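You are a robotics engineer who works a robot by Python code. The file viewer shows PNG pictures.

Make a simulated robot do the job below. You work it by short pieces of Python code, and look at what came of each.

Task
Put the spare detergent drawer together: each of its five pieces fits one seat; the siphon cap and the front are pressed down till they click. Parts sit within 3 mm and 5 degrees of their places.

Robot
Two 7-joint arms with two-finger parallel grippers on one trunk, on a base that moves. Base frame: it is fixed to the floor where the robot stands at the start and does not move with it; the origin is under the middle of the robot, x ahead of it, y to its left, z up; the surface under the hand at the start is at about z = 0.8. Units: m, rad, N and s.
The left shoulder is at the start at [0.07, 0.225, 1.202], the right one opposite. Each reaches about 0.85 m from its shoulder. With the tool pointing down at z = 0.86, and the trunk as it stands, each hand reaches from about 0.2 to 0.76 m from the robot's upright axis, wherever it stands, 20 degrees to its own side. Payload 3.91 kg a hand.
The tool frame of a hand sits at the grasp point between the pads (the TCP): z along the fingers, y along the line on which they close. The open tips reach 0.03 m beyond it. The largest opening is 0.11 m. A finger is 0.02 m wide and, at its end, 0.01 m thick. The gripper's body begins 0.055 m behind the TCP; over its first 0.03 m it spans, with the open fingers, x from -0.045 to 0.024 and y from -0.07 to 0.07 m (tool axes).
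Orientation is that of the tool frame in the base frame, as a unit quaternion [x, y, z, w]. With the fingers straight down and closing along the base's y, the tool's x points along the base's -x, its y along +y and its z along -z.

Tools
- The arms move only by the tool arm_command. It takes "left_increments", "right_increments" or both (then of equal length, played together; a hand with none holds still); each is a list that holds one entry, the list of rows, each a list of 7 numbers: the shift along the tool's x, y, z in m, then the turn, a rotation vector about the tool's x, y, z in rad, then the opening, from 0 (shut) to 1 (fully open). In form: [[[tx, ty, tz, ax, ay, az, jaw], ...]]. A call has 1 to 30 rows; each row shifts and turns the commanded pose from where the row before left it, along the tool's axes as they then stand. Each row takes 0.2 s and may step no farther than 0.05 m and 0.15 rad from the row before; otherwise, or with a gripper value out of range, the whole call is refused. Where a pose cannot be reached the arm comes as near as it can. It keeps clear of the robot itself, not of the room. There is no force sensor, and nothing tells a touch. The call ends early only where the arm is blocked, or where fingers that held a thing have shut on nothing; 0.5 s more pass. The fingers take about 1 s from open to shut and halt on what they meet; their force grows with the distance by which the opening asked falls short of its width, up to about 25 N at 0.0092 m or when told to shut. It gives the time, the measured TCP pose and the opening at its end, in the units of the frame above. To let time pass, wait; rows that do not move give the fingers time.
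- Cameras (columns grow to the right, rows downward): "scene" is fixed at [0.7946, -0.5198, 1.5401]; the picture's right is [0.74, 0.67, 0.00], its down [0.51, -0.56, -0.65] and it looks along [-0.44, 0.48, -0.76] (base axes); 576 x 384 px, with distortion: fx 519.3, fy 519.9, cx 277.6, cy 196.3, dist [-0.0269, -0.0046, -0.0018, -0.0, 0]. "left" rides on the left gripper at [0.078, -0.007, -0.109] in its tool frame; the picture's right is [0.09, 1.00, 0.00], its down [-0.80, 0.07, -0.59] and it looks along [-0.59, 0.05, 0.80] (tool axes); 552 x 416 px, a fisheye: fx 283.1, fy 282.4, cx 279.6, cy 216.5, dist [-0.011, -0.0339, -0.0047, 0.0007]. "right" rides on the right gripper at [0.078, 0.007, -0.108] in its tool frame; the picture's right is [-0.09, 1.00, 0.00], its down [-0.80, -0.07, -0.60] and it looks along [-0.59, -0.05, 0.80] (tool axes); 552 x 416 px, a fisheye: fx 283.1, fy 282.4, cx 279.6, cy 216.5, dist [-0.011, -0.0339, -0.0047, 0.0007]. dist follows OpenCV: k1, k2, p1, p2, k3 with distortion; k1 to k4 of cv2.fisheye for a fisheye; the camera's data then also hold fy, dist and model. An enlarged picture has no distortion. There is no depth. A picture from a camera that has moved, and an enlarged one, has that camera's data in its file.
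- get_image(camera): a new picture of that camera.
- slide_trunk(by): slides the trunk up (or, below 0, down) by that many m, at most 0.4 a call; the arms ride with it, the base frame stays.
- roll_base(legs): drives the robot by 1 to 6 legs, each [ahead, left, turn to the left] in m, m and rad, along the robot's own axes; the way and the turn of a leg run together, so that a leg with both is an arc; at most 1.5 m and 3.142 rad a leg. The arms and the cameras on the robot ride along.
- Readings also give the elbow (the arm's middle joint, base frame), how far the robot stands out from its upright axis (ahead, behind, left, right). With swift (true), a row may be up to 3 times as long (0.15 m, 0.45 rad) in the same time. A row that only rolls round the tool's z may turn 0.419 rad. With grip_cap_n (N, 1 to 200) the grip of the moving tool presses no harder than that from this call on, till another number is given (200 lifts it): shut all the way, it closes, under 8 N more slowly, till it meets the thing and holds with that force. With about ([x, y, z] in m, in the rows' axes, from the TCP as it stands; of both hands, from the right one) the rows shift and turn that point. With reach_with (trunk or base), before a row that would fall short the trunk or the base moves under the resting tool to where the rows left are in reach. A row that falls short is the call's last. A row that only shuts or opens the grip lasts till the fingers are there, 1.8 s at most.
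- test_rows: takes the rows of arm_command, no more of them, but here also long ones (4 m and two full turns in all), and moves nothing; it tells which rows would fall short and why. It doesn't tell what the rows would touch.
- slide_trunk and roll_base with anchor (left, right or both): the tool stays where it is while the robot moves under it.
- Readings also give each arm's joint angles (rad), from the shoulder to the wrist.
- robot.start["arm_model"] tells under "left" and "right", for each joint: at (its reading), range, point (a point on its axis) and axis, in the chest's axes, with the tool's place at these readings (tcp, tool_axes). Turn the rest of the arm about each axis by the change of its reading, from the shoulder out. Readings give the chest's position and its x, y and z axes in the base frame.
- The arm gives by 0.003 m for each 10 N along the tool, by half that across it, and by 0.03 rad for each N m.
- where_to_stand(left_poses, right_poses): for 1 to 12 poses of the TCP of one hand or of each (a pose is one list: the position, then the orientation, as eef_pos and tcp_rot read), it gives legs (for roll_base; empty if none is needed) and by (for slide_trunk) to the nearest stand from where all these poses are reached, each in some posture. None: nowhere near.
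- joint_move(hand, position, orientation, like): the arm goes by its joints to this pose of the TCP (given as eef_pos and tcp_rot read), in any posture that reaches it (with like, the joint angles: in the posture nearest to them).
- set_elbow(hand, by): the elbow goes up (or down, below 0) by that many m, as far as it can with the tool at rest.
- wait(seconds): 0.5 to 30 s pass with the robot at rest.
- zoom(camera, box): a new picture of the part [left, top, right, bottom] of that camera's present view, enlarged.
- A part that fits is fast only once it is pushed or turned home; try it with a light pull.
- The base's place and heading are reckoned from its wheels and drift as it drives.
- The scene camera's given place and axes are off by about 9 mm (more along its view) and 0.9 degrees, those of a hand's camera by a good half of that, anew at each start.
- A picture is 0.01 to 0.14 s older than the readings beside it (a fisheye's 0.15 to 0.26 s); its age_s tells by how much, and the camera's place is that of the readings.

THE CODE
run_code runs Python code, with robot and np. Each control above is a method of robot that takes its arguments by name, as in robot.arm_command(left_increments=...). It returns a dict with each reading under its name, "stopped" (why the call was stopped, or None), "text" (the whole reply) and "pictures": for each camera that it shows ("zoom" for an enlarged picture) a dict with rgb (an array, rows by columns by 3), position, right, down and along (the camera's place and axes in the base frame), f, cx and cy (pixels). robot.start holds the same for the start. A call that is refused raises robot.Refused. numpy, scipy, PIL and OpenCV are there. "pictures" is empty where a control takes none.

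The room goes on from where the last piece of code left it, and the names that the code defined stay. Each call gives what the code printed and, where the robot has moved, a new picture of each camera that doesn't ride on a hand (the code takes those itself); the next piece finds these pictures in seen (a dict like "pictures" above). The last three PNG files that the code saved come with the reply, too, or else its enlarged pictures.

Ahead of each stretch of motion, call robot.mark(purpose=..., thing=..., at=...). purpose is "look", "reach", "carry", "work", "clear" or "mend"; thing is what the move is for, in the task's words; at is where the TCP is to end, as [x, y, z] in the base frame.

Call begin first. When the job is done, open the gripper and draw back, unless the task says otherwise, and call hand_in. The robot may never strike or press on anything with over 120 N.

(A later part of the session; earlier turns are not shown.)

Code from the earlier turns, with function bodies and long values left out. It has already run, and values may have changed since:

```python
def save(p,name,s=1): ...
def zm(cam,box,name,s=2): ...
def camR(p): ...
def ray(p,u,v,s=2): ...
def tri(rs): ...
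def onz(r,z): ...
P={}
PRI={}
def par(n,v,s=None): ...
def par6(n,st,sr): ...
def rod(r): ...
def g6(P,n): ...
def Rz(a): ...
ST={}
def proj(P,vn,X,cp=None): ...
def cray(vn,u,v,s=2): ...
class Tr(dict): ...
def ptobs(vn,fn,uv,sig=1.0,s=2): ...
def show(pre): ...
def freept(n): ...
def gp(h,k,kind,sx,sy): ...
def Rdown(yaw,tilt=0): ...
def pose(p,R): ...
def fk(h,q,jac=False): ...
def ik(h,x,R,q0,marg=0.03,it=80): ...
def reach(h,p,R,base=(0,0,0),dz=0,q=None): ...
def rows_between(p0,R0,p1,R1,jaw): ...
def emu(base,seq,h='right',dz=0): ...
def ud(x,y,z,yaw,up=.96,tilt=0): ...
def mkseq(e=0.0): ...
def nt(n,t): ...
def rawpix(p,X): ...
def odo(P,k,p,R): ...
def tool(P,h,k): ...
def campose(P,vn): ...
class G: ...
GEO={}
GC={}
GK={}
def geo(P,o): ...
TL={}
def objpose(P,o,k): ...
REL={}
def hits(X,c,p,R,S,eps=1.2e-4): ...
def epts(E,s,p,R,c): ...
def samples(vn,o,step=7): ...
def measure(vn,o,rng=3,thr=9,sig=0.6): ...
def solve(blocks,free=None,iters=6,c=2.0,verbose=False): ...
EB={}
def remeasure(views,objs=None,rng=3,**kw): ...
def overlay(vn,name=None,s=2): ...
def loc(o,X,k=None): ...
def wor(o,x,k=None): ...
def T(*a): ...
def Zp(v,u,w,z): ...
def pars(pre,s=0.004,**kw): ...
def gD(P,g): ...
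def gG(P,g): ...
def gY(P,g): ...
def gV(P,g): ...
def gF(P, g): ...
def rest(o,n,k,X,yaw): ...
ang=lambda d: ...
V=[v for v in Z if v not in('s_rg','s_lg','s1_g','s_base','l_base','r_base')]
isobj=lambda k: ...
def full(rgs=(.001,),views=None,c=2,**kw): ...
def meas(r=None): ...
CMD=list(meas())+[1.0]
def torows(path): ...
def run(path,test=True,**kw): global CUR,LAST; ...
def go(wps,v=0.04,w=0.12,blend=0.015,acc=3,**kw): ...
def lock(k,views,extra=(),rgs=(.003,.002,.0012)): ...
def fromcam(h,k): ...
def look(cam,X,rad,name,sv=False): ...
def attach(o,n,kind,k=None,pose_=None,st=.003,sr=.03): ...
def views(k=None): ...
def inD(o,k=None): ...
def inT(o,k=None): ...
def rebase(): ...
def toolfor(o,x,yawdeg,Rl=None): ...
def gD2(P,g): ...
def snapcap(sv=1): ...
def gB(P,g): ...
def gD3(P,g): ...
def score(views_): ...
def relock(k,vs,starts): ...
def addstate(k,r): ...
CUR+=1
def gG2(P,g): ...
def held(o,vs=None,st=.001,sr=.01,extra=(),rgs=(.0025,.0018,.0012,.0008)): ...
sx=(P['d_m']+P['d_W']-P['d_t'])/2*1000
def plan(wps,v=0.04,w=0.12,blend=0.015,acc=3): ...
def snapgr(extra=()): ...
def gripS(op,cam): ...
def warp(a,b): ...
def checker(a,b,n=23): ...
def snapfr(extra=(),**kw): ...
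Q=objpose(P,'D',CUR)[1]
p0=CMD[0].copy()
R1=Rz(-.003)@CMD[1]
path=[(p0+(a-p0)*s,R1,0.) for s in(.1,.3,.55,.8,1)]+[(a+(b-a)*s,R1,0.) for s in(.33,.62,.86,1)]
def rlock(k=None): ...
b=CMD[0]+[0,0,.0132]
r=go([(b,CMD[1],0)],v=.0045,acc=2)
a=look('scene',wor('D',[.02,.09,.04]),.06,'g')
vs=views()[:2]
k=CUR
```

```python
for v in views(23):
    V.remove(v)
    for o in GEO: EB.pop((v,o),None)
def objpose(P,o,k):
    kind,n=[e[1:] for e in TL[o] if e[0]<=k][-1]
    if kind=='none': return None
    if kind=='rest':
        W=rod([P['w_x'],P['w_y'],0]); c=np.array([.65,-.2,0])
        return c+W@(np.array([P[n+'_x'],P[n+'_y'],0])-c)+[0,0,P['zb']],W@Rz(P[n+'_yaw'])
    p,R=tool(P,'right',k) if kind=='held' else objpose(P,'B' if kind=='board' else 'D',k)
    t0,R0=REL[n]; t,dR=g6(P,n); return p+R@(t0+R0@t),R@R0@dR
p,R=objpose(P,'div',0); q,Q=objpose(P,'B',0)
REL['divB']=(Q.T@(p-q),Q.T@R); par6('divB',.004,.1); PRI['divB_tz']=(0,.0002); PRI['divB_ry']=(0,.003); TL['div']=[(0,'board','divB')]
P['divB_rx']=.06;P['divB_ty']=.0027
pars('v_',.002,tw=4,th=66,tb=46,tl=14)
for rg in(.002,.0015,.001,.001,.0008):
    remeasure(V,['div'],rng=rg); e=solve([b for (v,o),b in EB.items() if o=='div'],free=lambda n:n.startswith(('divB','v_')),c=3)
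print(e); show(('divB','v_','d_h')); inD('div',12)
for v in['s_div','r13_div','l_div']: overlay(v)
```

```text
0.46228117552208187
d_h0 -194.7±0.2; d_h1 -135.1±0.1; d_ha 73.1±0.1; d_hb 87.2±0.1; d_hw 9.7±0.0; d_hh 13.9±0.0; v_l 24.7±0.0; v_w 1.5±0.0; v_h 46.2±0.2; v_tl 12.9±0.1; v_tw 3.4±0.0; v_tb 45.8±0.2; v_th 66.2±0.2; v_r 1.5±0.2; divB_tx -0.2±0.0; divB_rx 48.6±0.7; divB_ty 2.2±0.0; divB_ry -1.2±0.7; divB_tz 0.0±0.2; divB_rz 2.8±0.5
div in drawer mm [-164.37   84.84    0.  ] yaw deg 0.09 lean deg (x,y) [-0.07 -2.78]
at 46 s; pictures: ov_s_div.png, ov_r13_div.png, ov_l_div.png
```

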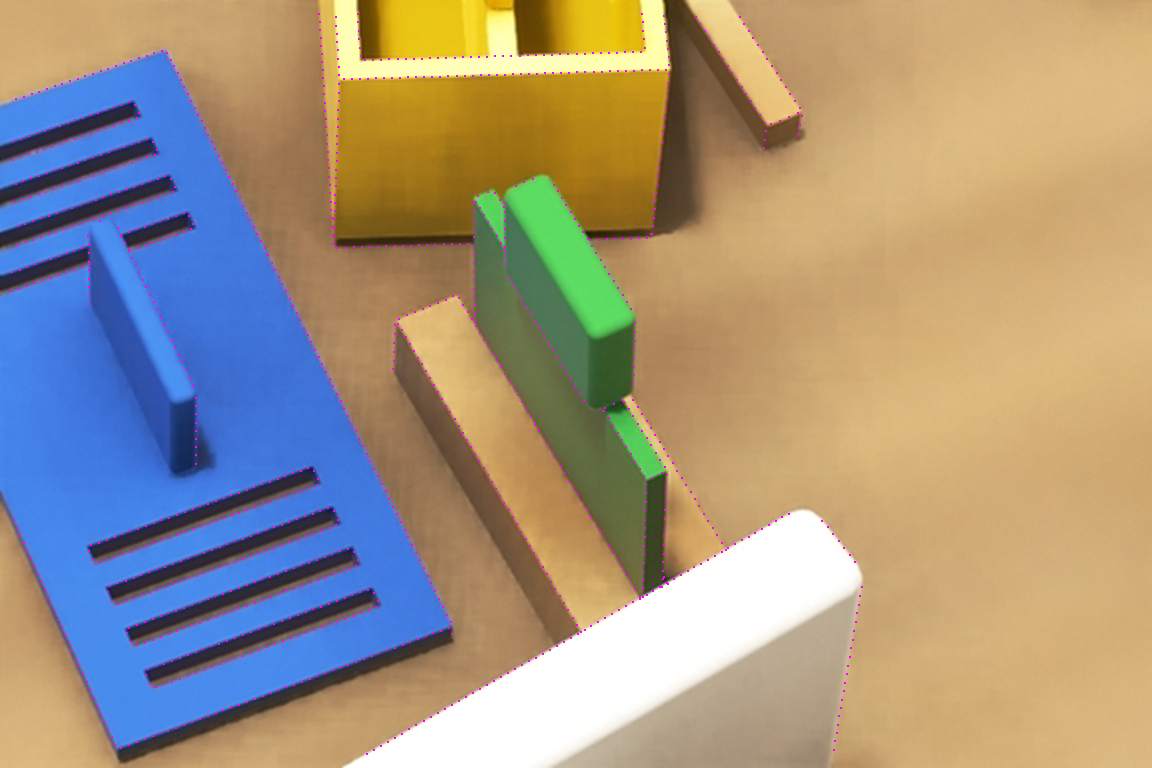

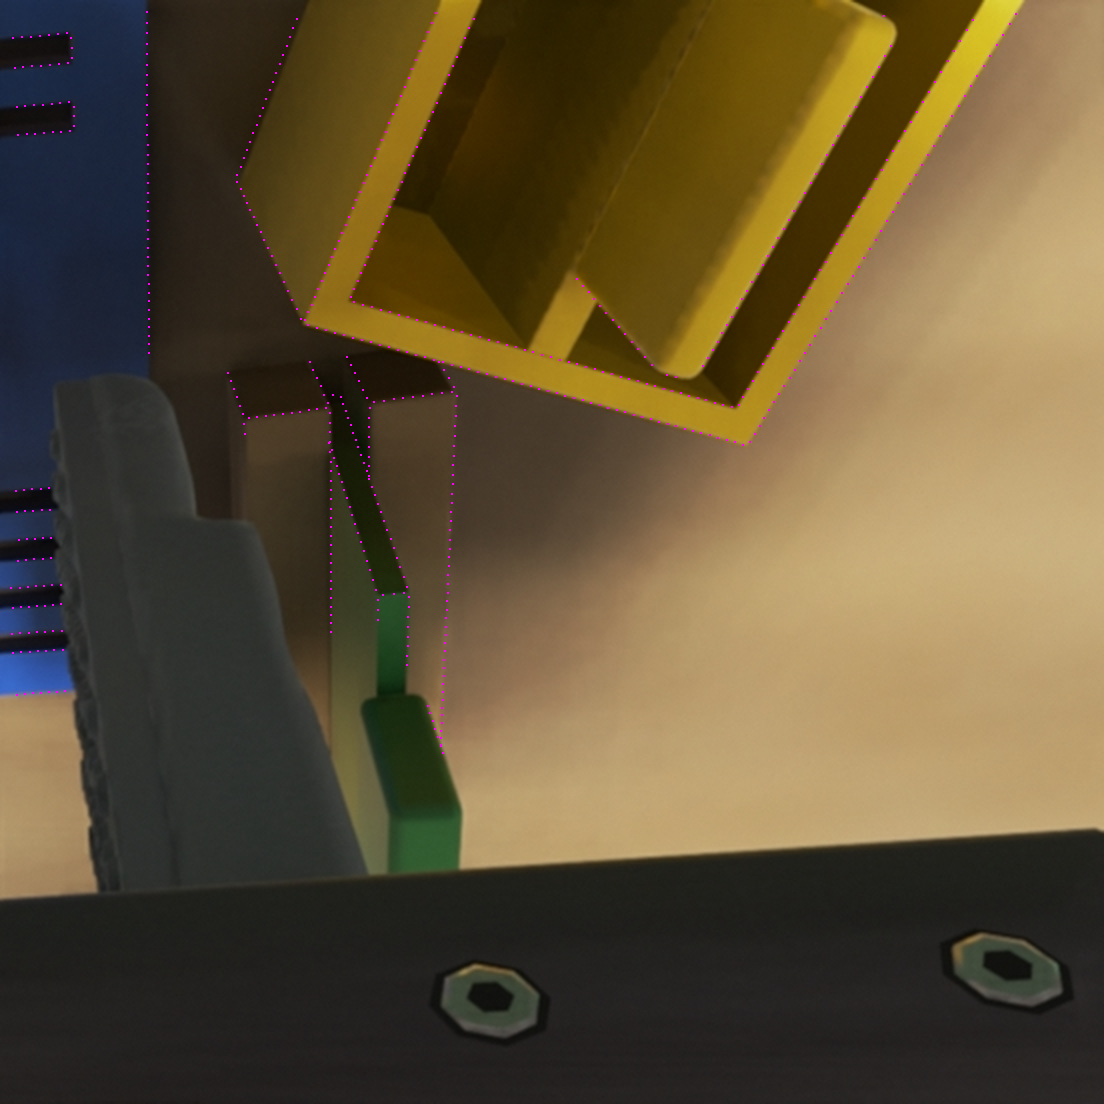

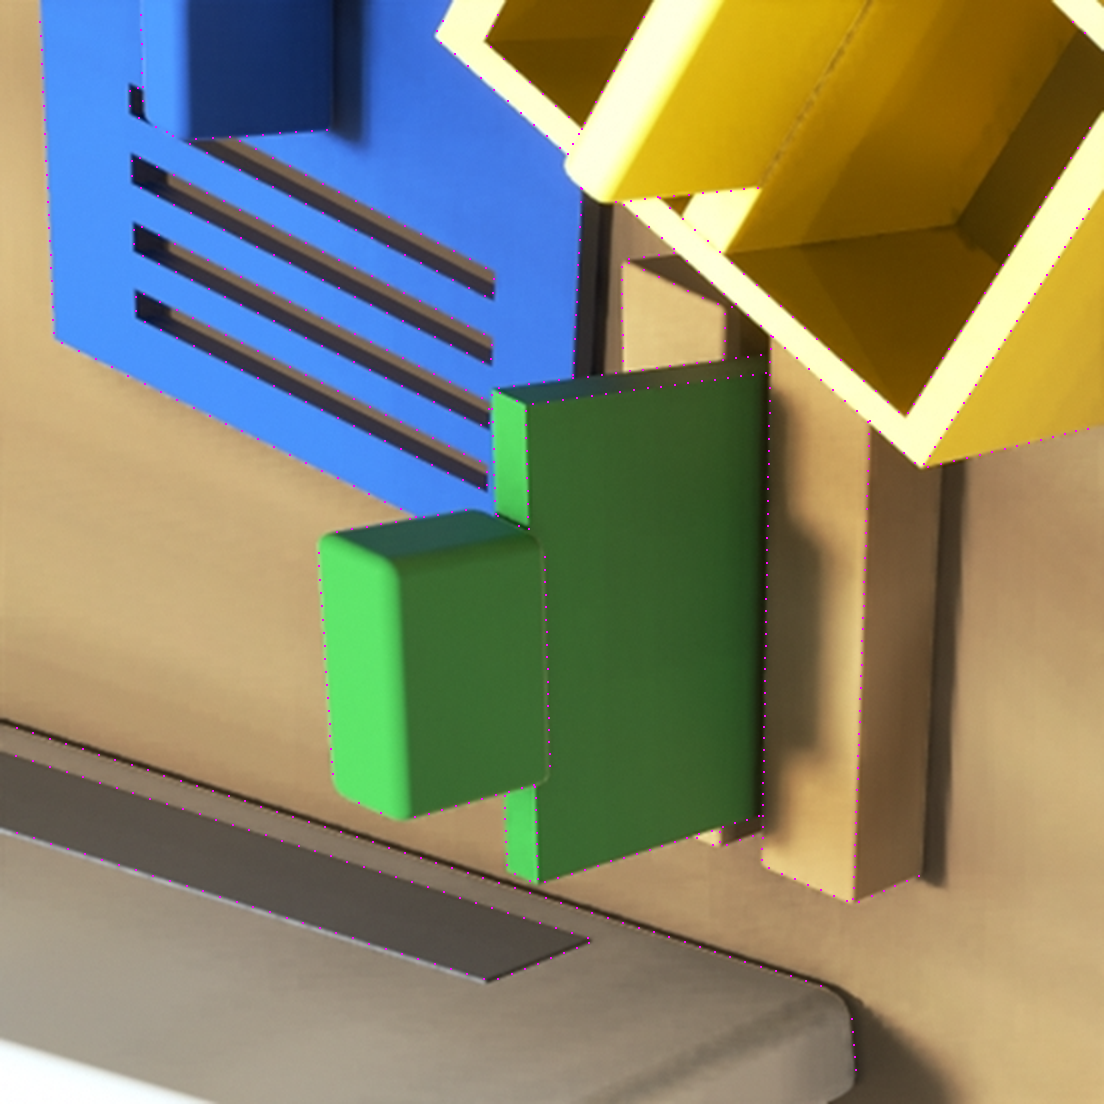

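```python
R0=CMD[1]; b=CMD[0]-[0,0,.0045]; up=np.r_[b[:2],.925]
fp_=objpose(P,'front',22)
robot.mark(purpose='clear',thing='front',at=list(map(float,up)))
c0=list(CMD); path=[((c0[0]+b)/2,R0,0.),(b,R0,0.),(b,R0,.24)]; CMD[:]=path[-1]; path+=plan([(up,R0,.24)],v=.02,acc=2); CMD[:]=c0
SETTLE=False; r=run(path); SETTLE=True
par('D3_x',P['D2_x'],.002);par('D3_y',P['D2_y'],.002);par('D3_yaw',P['D2_yaw'],.01); TL['D'].append((CUR,'rest','D3'))
attach('front','frS','seat',pose_=fp_,st=.002,sr=.02)
dv=loc('B',objpose(P,'div',CUR)[0]); f=wor('B',[dv[0],.0850,.0485+P['fz']]); Rv=objpose(P,'B',CUR)[1]@Rz(np.pi)@np.diag([-1.,1,-1]); print(f)
robot.mark(purpose='reach',thing='green divider',at=list(map(float,f)))
r=go([(CMD[0]+[-.015,.02,.012],R0,.24),(np.r_[f[:2],.935],Rv,.21),(f,Rv,.21)],v=.032,blend=.02)
look('right',wor('div',[.005,0,.04]),.04,'near'); look('right',wor('B',[-.09,.09,.03]),.09,'all'); look('scene',wor('div',[0,0,.04]),.052,'g'); look('scene',wor('D',[-.02,.0,.05]),.055,'front'); look('right',wor('D',[-.03,0,.05]),.055,'front'); look('scene',wor('D',[0,.17,.03]),.06,'back')
rlock(); lock(CUR,views(),('frS','D3'),rgs=(.0012,.001,.0008)); inD('front'); inT('div'); print('tool-cmd',(tool(P,'right',CUR)[0]-CMD[0])*1000,loc('B',tool(P,'right',CUR)[0]))
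for i in(0,3,4): overlay(views()[i])
```

```text
st 24 rows 6 t 47.7 stop None pos [ 0.6488 -0.3264  0.9245] err mm [-0.5  0.9 -0.5] rot mrad [-5.   1.5  4.4] open 0.0272 q [-0.286, 2.264, -0.77, 1.59, -0.424, 0.641, -0.48] [0.0808, 0.1083, 0.471] [0.0836, 0.1105, 1.204]
[ 0.5333 -0.1738  0.8902]
st 25 rows 10 t 50.0 stop None pos [ 0.5313 -0.1747  0.8884] err mm [-2.  -0.9 -1.8] rot mrad [-3.5 -1.   3.4] open 0.0238 q [0.056, 2.201, -0.75, 2.218, -0.686, 0.159, -0.269] [0.0808, 0.1083, 0.471] [0.0831, 0.1107, 1.2035]
['r25_near', 'r25_all', 'r25_front'] 390
nr25_tx 2.4±0.1; nr25_rx 2.0±0.5; nr25_ty 0.8±0.0; nr25_ry -1.5±0.8; nr25_tz 2.5±0.1; nr25_rz -0.8±0.3
lock 0.33985411865806486
D3_x 655.1±0.0; D3_y -313.2±0.0; D3_yaw -376.5±0.2; frS_tx 0.0±0.1; frS_rx 1.4±1.4; frS_ty 0.0±0.1; frS_ry -2.6±2.6; frS_tz -0.2±0.1; frS_rz 1.6±1.8; nr25_tx 2.5±0.0; nr25_rx 1.8±0.4; nr25_ty 0.7±0.0; nr25_ry -0.5±0.5; nr25_tz 2.7±0.0; nr25_rz 0.3±0.2
front in drawer mm [  0.01 -14.76   1.13] yaw deg 0.06 lean deg (x,y) [-0.09 -0.  ]
div in tool mm [ 1.19 -0.52 79.89] yaw deg 0.23 lean deg (x,y) [-0.02  2.82]
tool-cmd [-1.3252  0.0921  0.8052] [-0.1661  0.0846  0.0799]
at 50 s; pictures: scene, ov_r25_near.png, ov_s25_front.png, ov_r25_front.png
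```

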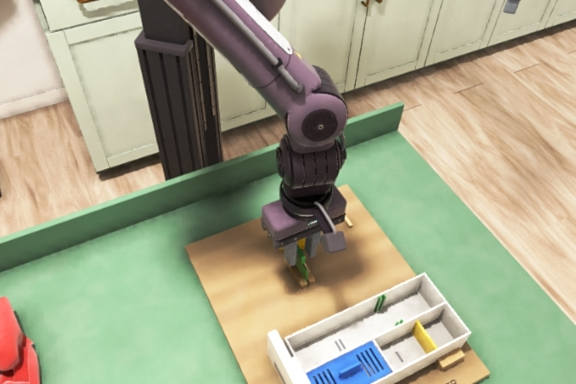

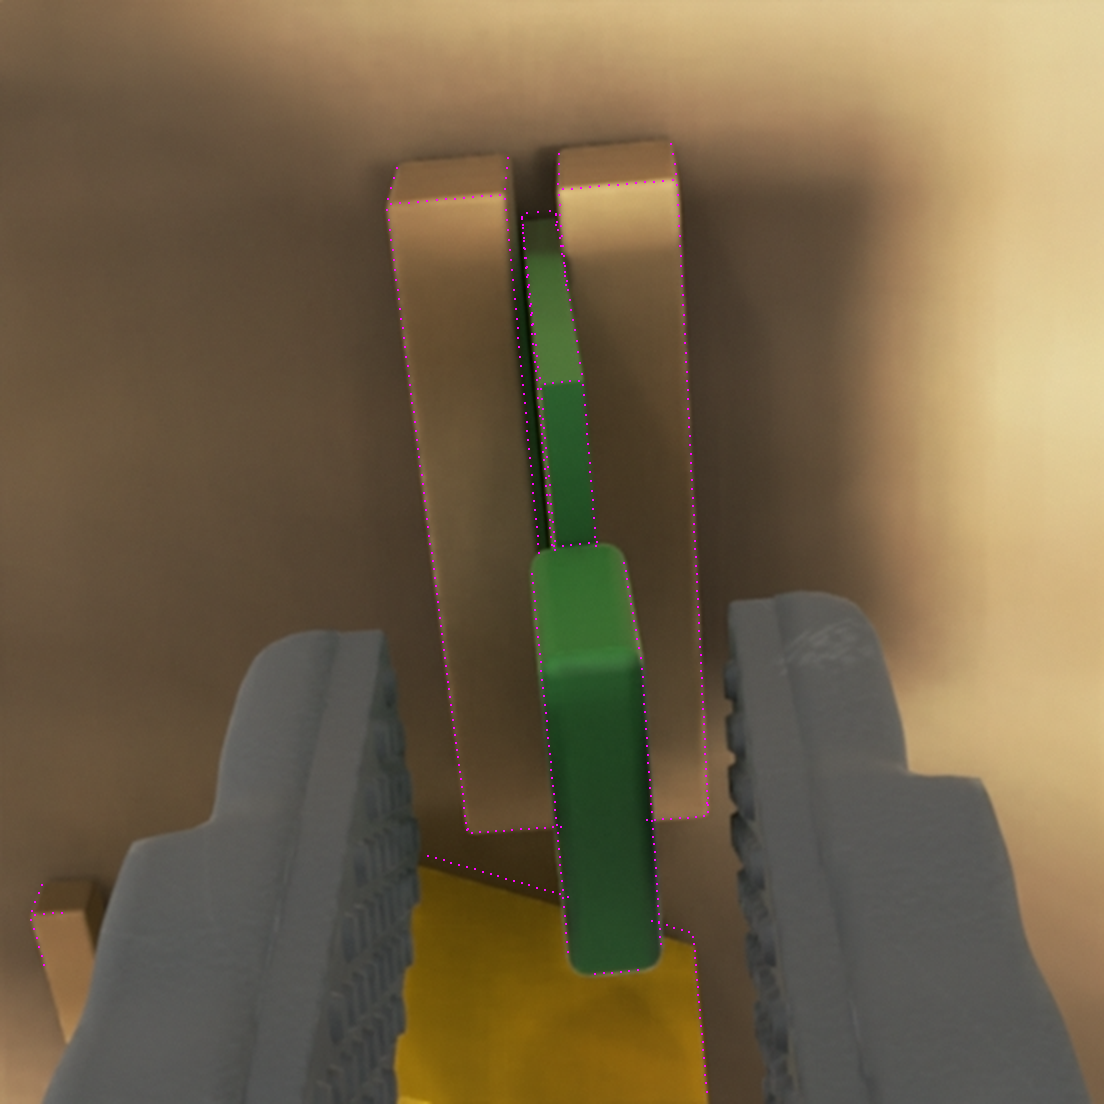

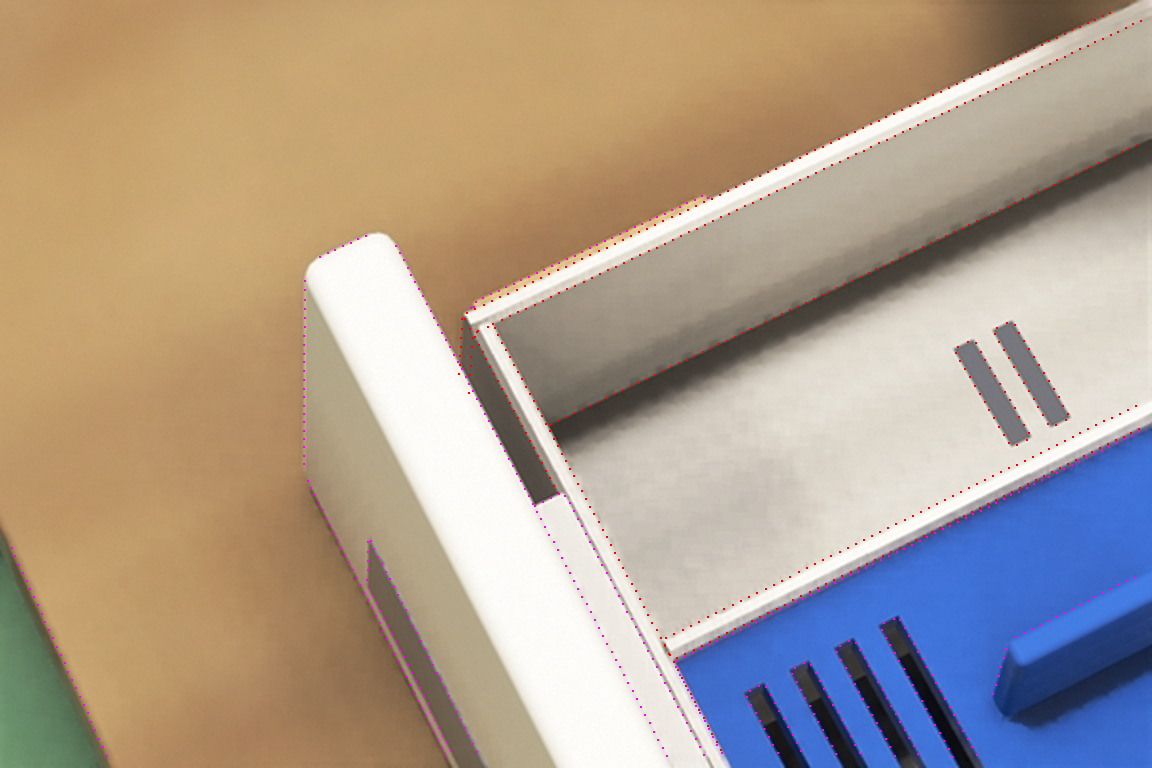

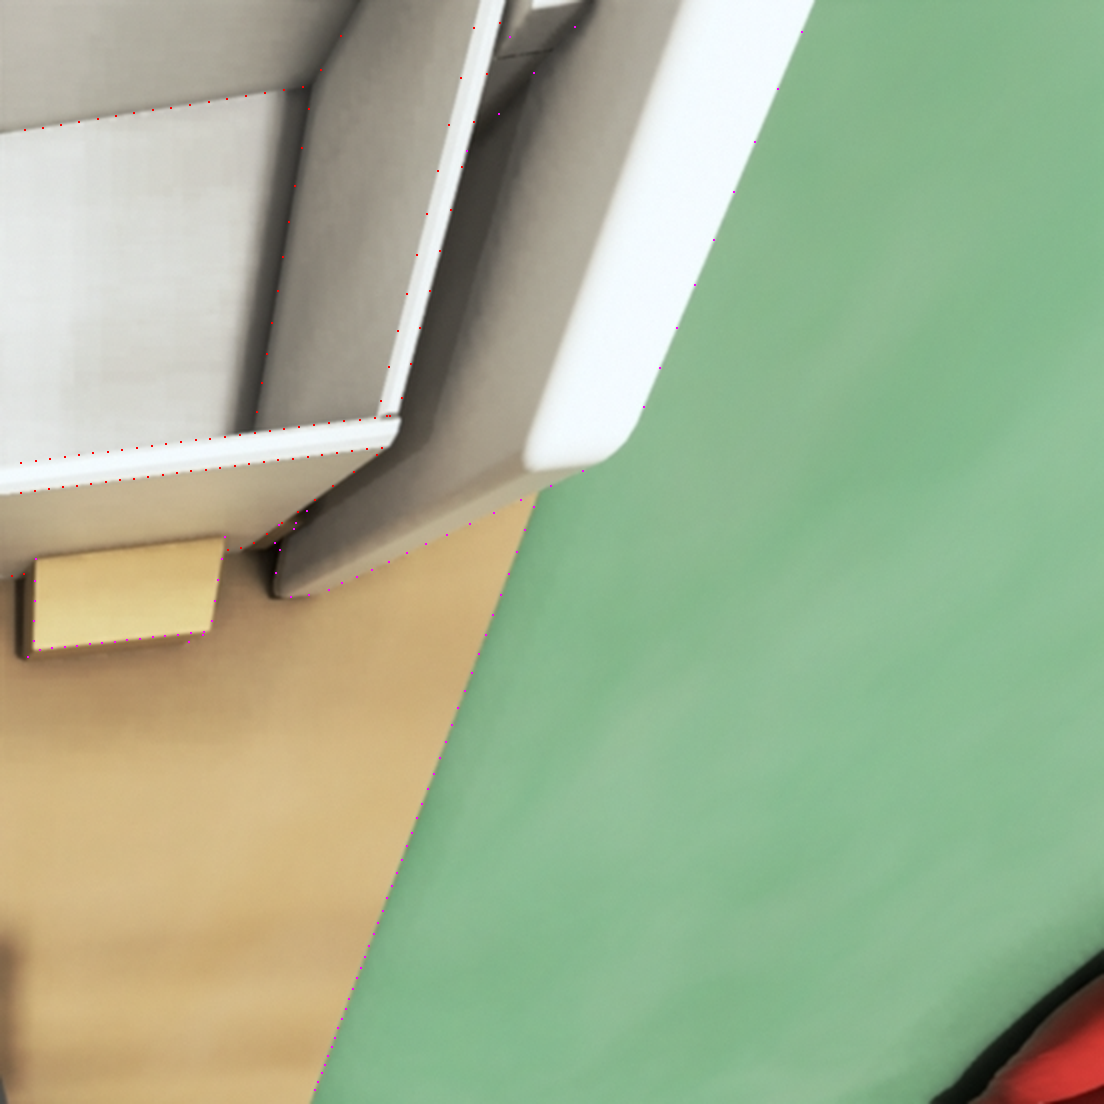

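```python
pars('y_',.0005,b=2);pars('v_',.0005,b=2)
def gY(P,g):
    d=lambda k:P['y_'+k]; l,w,t=d('l'),d('w'),d('t'); g.box(-l,l,-w,w,d('b'),d('h')); g.rect(-l+t,l-t,-w+t,w-t,d('h')); g.rbox(-d('tl'),d('tl'),-d('tw'),d('tw'),d('h')-.004,d('th'),d('r'))
def gV(P,g):
    d=lambda k:P['v_'+k]; l,w=d('l'),d('w'); g.box(-l,l,-w,w,d('b'),d('h')); g.rbox(-d('tl'),d('tl'),-d('tw'),d('tw'),d('tb'),d('th'),d('r'))
GEO['cup']=gY;GEO['div']=gV;GK.pop('cup');GK.pop('div');GC.clear()
for n in PRI:
    if n.startswith('nr') and '_t' in n and PRI[n][1]<.001: PRI[n]=(0,.001)
print(full((.0008,))); show(('y_','v_','d_g','d_k'))
robot.mark(purpose='reach',thing='green divider',at=list(map(float,CMD[0])))
r=run([(CMD[0],CMD[1],0.)])
for n in list(P):
    if n.startswith('nr%d_'%CUR): P[n]=P[n.replace('nr%d'%CUR,'nr25')]
look('right',wor('div',[.005,0,.04]),.04,'near'); look('right',wor('B',[-.09,.09,.03]),.09,'all'); look('scene',wor('div',[0,0,.04]),.052,'g'); look('right',wor('D',[-.03,.16,.04]),.045,'slot')
p,R=objpose(P,'div',CUR); attach('div','divH%d'%CUR,'held',pose_=(p,objpose(P,'B',CUR)[1]))
held('div',rgs=(.0015,.0012,.001,.0008)); overlay(views()[0]); overlay(views()[2]); overlay(views()[3])
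```

```text
0.3450196160869273
d_ky 186.0±0.2; d_kt 3.0±0.1; d_kh 40.4±0.1; d_kc 1.8±0.1; d_gy 160.1±0.2; d_gg 1.8±0.0; d_gw 3.6±0.0; d_gd 5.0±0.0; d_gh 48.5±0.1; d_gc 2.0±0.1; y_l 24.8±0.0; y_w 23.0±0.0; y_h 42.4±0.1; y_t 3.2±0.0; y_tl 14.1±0.0; y_tw 2.0±0.0; y_th 64.3±0.1; y_r 1.2±0.1; v_l 24.7±0.0; v_w 1.5±0.0; v_h 46.3±0.2; v_tl 12.9±0.0; v_tw 3.5±0.0; v_tb 46.0±0.2; v_th 66.3±0.2; v_r 1.6±0.1; y_b 2.6±0.1; v_b 2.4±0.3
st 26 rows 1 t 50.8 stop None pos [ 0.5312 -0.1746  0.8885] err mm [-2.1 -0.8 -1.7] rot mrad [-1.1  0.6  3.4] open 0.0058 q [0.056, 2.201, -0.752, 2.217, -0.686, 0.161, -0.269] [0.0808, 0.1083, 0.471] [0.0831, 0.1108, 1.2035]
lock 0.39801964383722094
nr26_tx 2.1±0.0; nr26_rx 0.9±0.5; nr26_ty 0.1±0.0; nr26_ry -2.5±0.4; nr26_tz 0.7±0.1; nr26_rz 0.2±0.2; divH26_tx -0.2±0.1; divH26_rx 9.4±0.8; divH26_ty -0.0±0.1; divH26_ry 3.1±1.9; divH26_tz 2.2±0.2; divH26_rz -4.4±2.2
div in drawer mm [-164.61   84.73    0.57] yaw deg -0.32 lean deg (x,y) [ 0.05 -0.58]
div in tool mm [ 1.04 -0.58 77.65] yaw deg 0.54 lean deg (x,y) [0.16 0.56]
tool-cmd [-1.7472 -0.5039 -1.1307]
at 51 s; pictures: scene, ov_r26_near.png, ov_s26_g.png, ov_r26_slot.png
```

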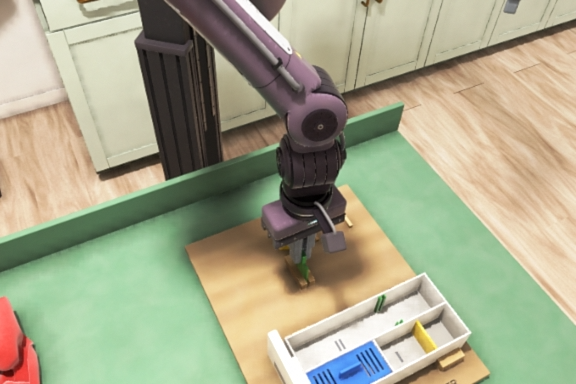

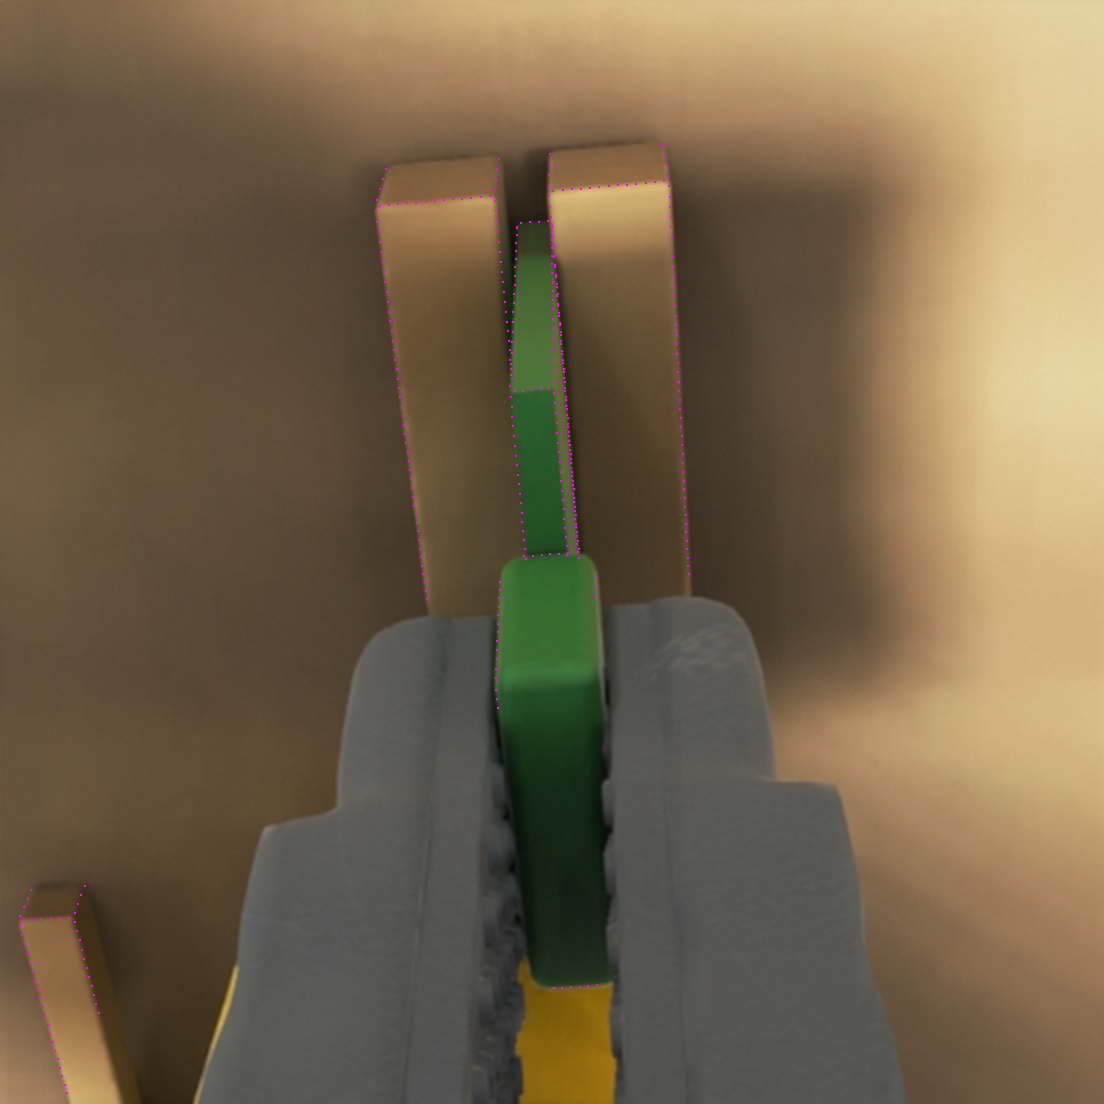

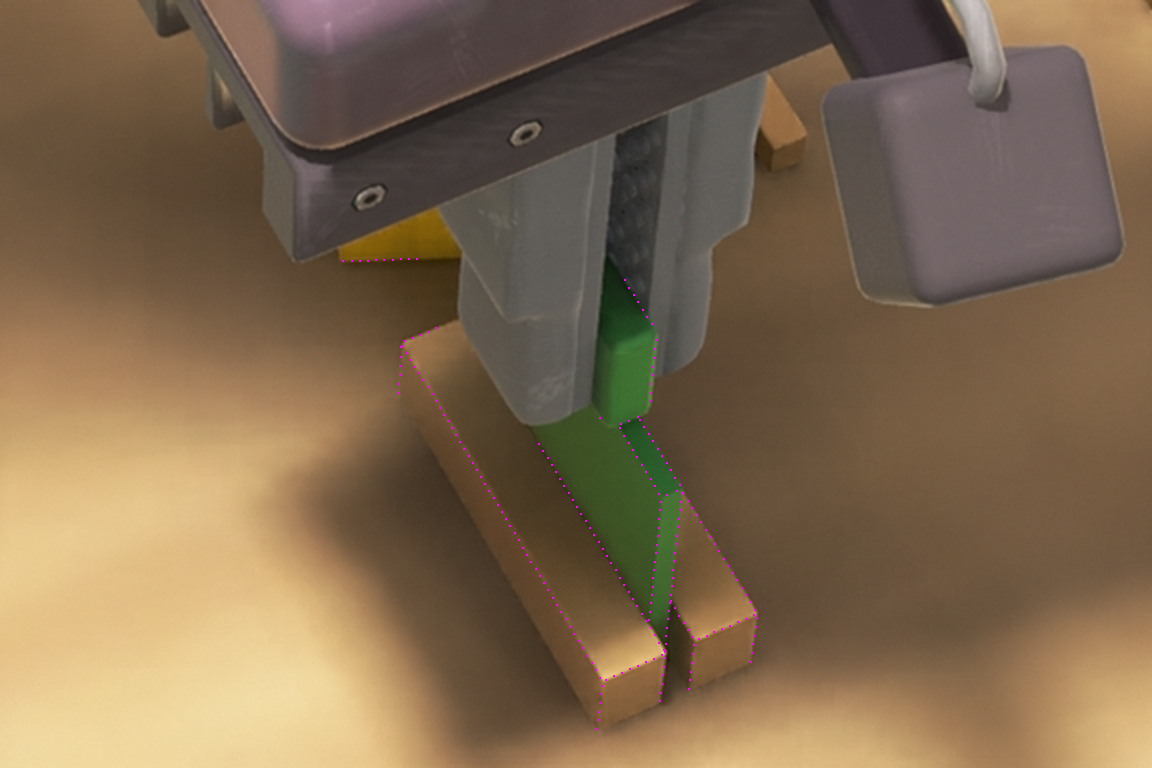

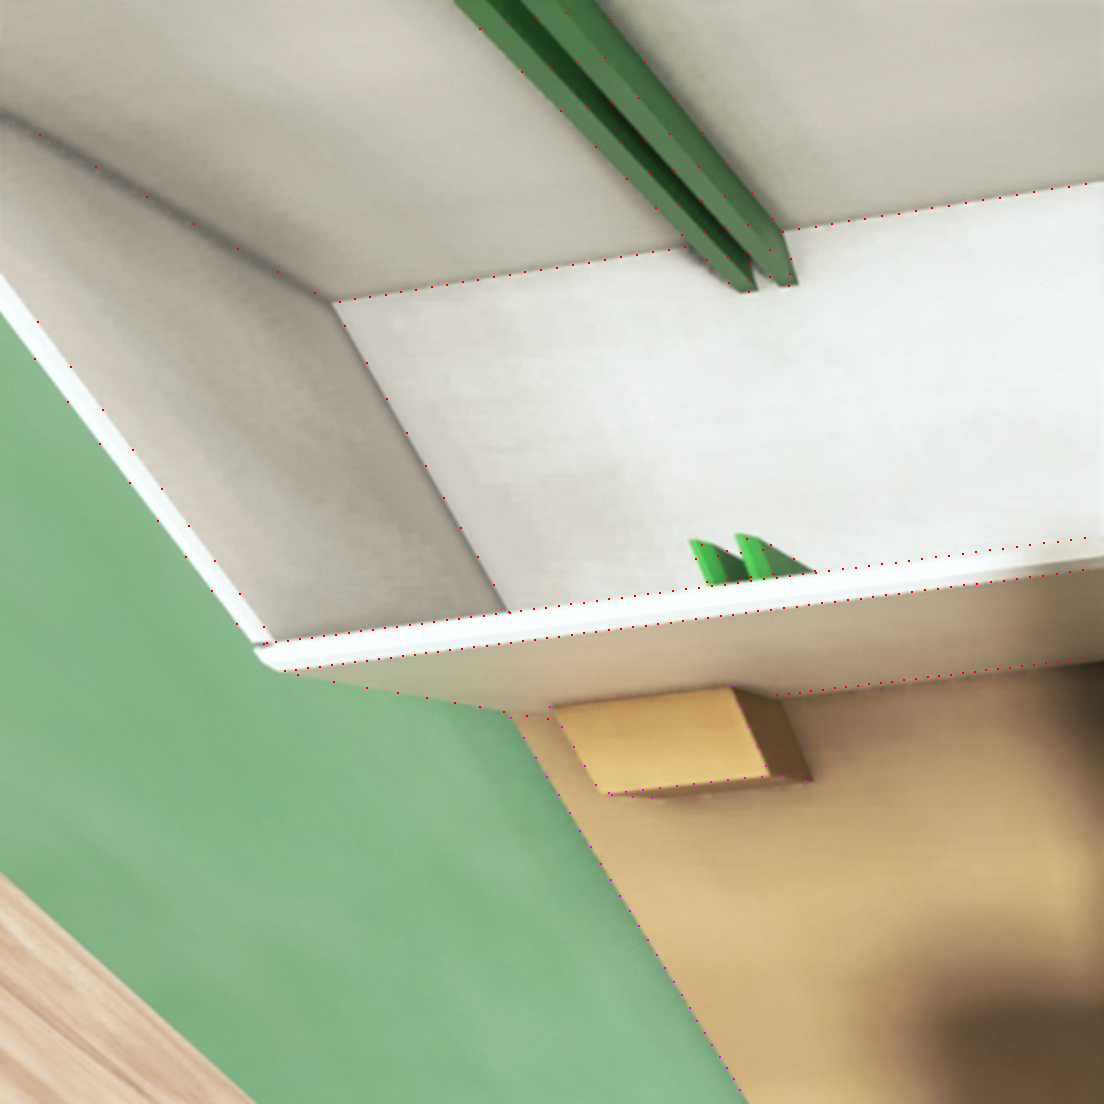

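```python
rebase(); vx=-sx; vy=P['d_gy']*1000
p1,R1=toolfor('div',[vx-.7,vy-.4,55.5],0); ph,_=toolfor('div',[vx,vy,74],0)
robot.mark(purpose='carry',thing='green divider',at=list(map(float,p1)))
p0=CMD[0].copy()
r=go([(p0+[0,0,.05],CMD[1],0),(np.r_[(p0+.25*(ph-p0))[:2],ph[2]],R1,0),(ph,R1,0),(p1,R1,0)],v=.028,blend=.016,acc=3)
def snapdv(extra=(),**kw):
    look('right',wor('div',[.005,0,.025]),.042,'near'); look('right',wor('D',[.01,.16,.04]),.085,'all'); look('scene',wor('D',[-.02,.16,.05]),.055,'g'); rlock(); held('div',extra=extra,rgs=(.0012,.001,.0008),st=.0004,sr=.005,**kw)
if r:
    snapdv(); print(full((.0007,),views()+views(26)+views(25))); inD('div');inT('div');inT('div',26);inD('div',26)
    for v in views(): overlay(v)
```

```text
st 27 rows 11 t 54.2 stop None pos [ 0.6858 -0.1546  0.9429] err mm [-1.  -0.2 -1.1] rot mrad [-2.8 -2.4 -6.4] open 0.0057 q [-0.424, 2.257, -0.176, 1.714, -0.805, 0.508, -0.276] [0.0808, 0.1083, 0.471] [0.0857, 0.11, 1.2004]
['r27_near', 'r27_all'] 921
nr27_tx 2.1±0.1; nr27_rx -0.8±0.6; nr27_ty 0.1±0.1; nr27_ry -2.2±0.5; nr27_tz 0.4±0.1; nr27_rz 0.3±0.3
lock 0.3797490015617577
nr27_tx 2.0±0.1; nr27_rx -0.4±0.6; nr27_ty 0.1±0.1; nr27_ry -3.7±0.5; nr27_tz 0.3±0.1; nr27_rz 0.5±0.3; divH27_tx -0.4±0.1; divH27_rx -8.4±0.8; divH27_ty -0.4±0.0; divH27_ry -4.3±1.6; divH27_tz -1.3±0.1; divH27_rz 6.3±1.8
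div in drawer mm [-27.03 158.33  53.59] yaw deg 0.08 lean deg (x,y) [-0.51  0.53]
div in tool mm [ 0.67 -0.18 78.92] yaw deg 0.17 lean deg (x,y) [-0.09  0.07]
tool-cmd [ 0.0841 -0.9533 -0.6427]
0.34483571644509636
div in drawer mm [-27.22 158.39  53.65] yaw deg 0.13 lean deg (x,y) [-0.32  0.52]
div in tool mm [ 0.6  -0.21 78.65] yaw deg 0.12 lean deg (x,y) [0.07 0.11]
div in tool mm [ 1.03 -0.59 77.26] yaw deg 0.43 lean deg (x,y) [0.31 0.61]
div in drawer mm [-164.76   84.73    0.7 ] yaw deg -0.21 lean deg (x,y) [ 0.22 -0.62]
at 54 s; pictures: scene, ov_r27_near.png, ov_r27_all.png, ov_s27_g.png
```

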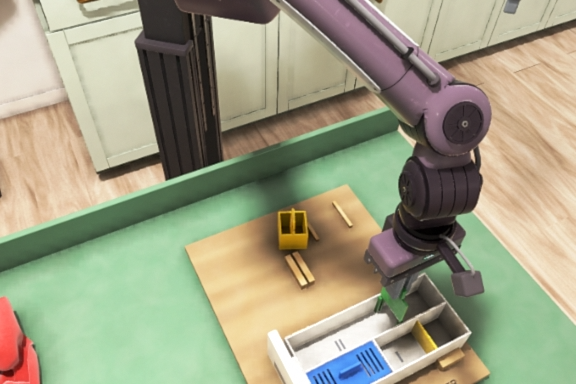

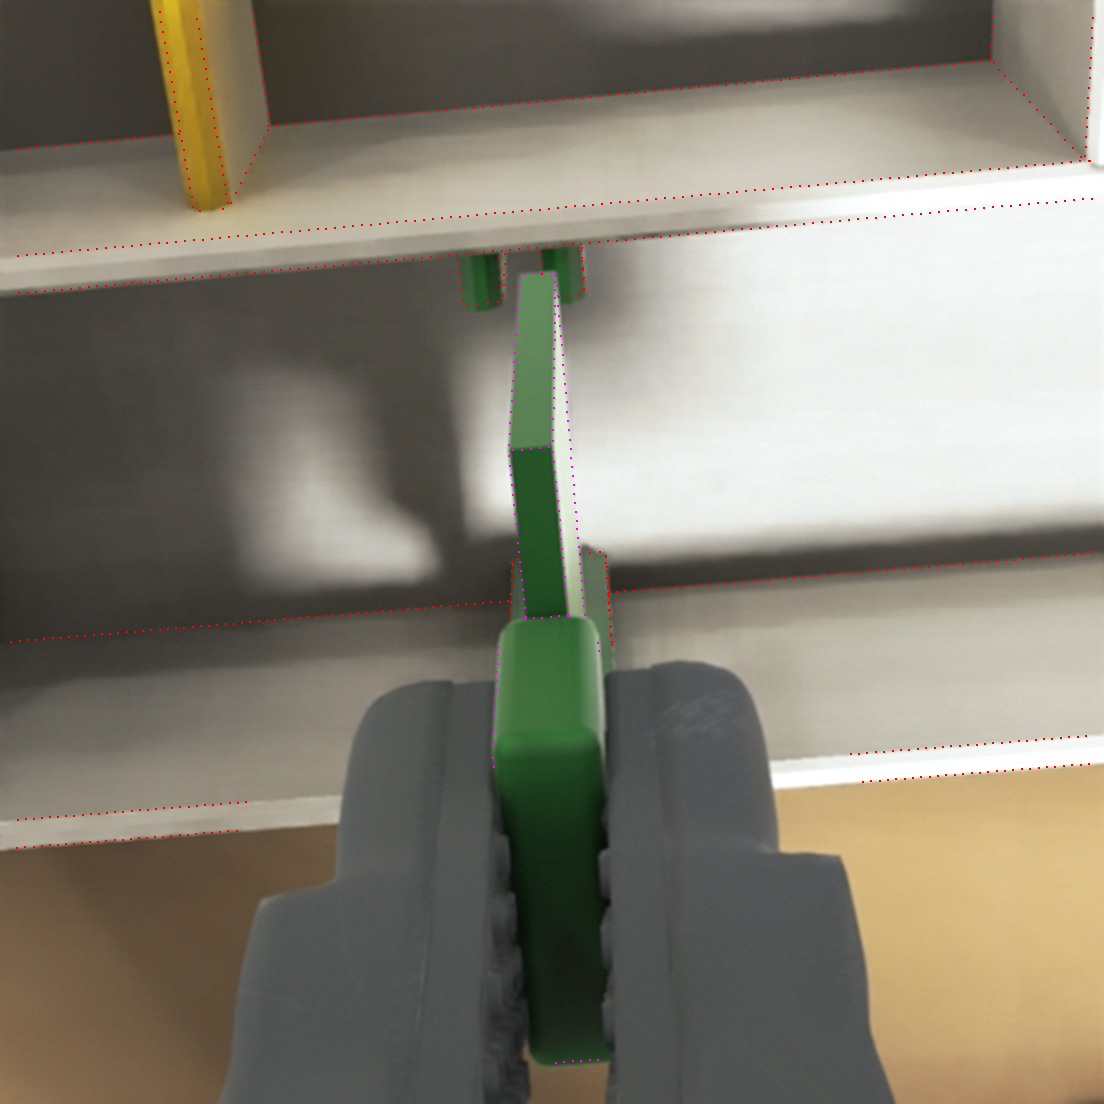

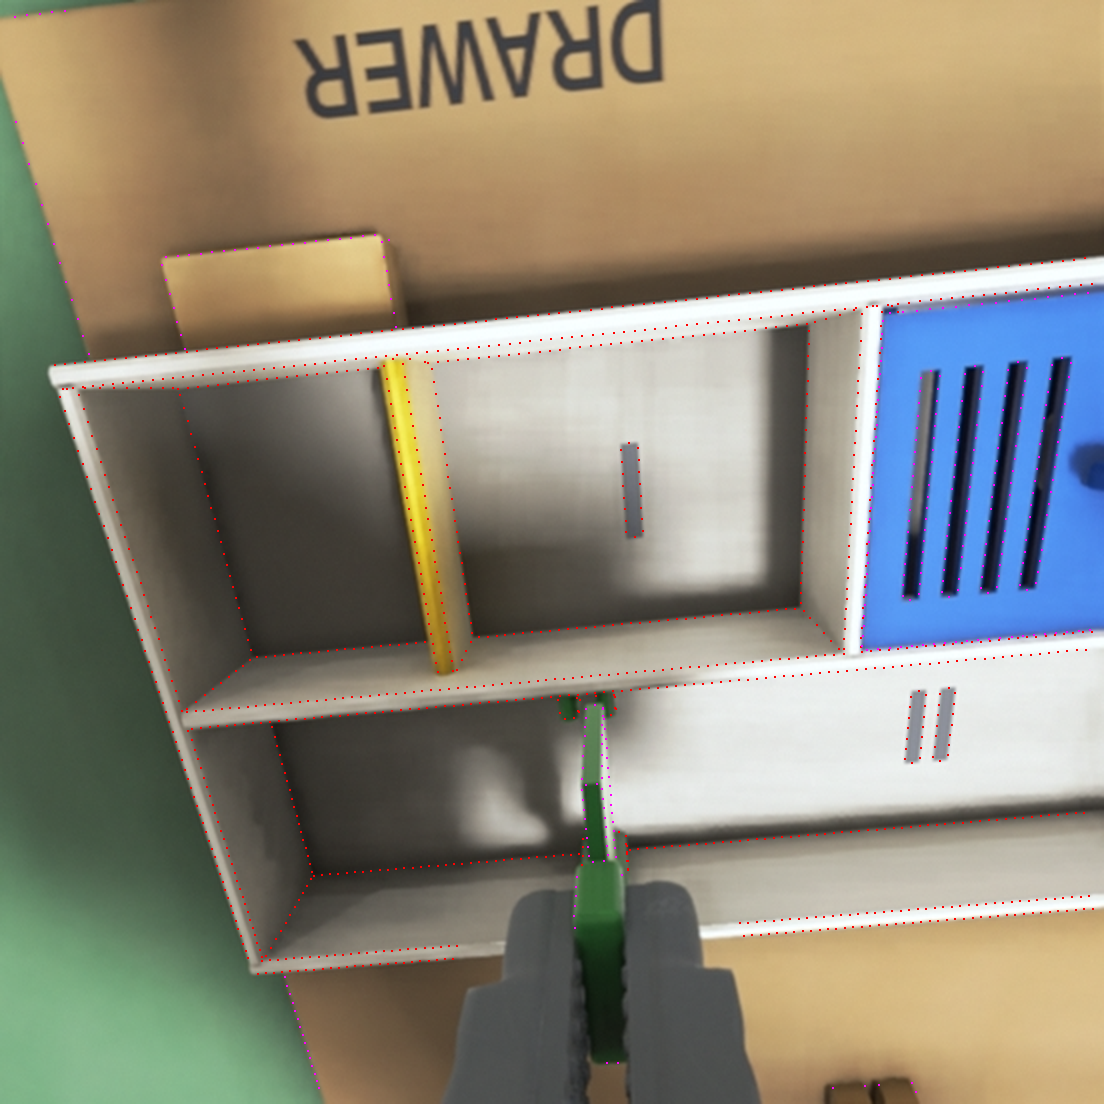

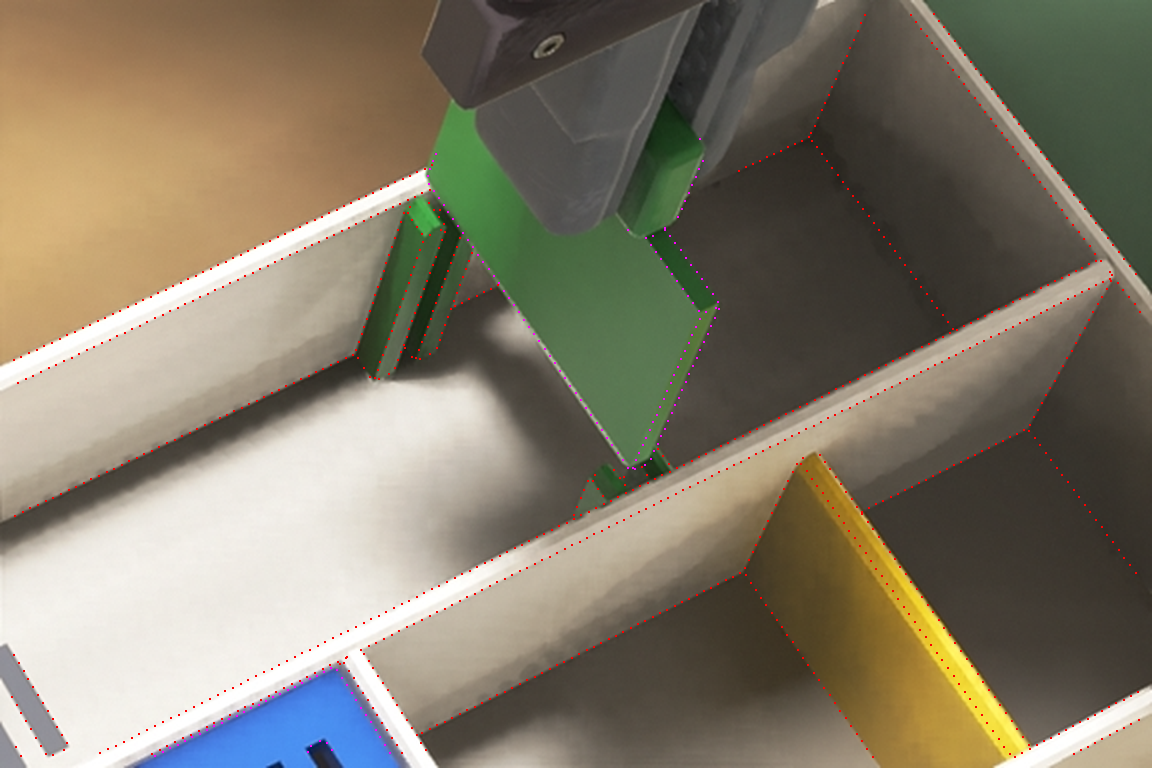

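```python
rebase()
a=toolfor('div',[vx+.2,vy,52.7],0); b=toolfor('div',[vx+.2,vy,40],0)
robot.mark(purpose='carry',thing='green divider',at=list(map(float,b[0])))
path=[(*a,0.)]+[(a[0]+(b[0]-a[0])*s,b[1],0.) for s in(.12,.33,.6,.85,1)]
r=run(path); print(r['chest axes'][2])
snapdv(); overlay(views()[0]); overlay(views()[2])
```

```text
st 28 rows 6 t 55.8 stop None pos [ 0.6905 -0.1545  0.9299] err mm [2.6 0.3 0.3] rot mrad [ 4.  -0.   2.8] open 0.0057 q [-0.466, 2.238, -0.162, 1.695, -0.782, 0.499, -0.276] [0.0808, 0.1083, 0.471] [0.0857, 0.11, 1.2004]
[0.0044, 0.0004, 1.0]
['r28_near', 'r28_all'] 901
nr28_tx 1.2±0.1; nr28_rx 0.7±0.6; nr28_ty -0.6±0.1; nr28_ry -2.1±0.5; nr28_tz 0.3±0.0; nr28_rz 2.5±0.3
lock 0.3587332656800481
nr28_tx 1.3±0.0; nr28_rx 1.1±0.6; nr28_ty -0.6±0.1; nr28_ry -1.3±0.5; nr28_tz 0.3±0.0; nr28_rz 2.6±0.3; divH28_tx 0.7±0.1; divH28_rx -1.8±0.8; divH28_ty -0.1±0.0; divH28_ry -6.1±2.7; divH28_tz 0.7±0.1; divH28_rz 1.3±1.9
div in drawer mm [-25.95 160.13  41.86] yaw deg 0.19 lean deg (x,y) [-0.17 -0.04]
div in tool mm [ 1.32 -0.06 77.92] yaw deg 0.05 lean deg (x,y) [-0.29  0.01]
tool-cmd [ 0.1135 -0.0529  1.1334]
at 56 s; pictures: scene, ov_r28_near.png, ov_s28_g.png
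```

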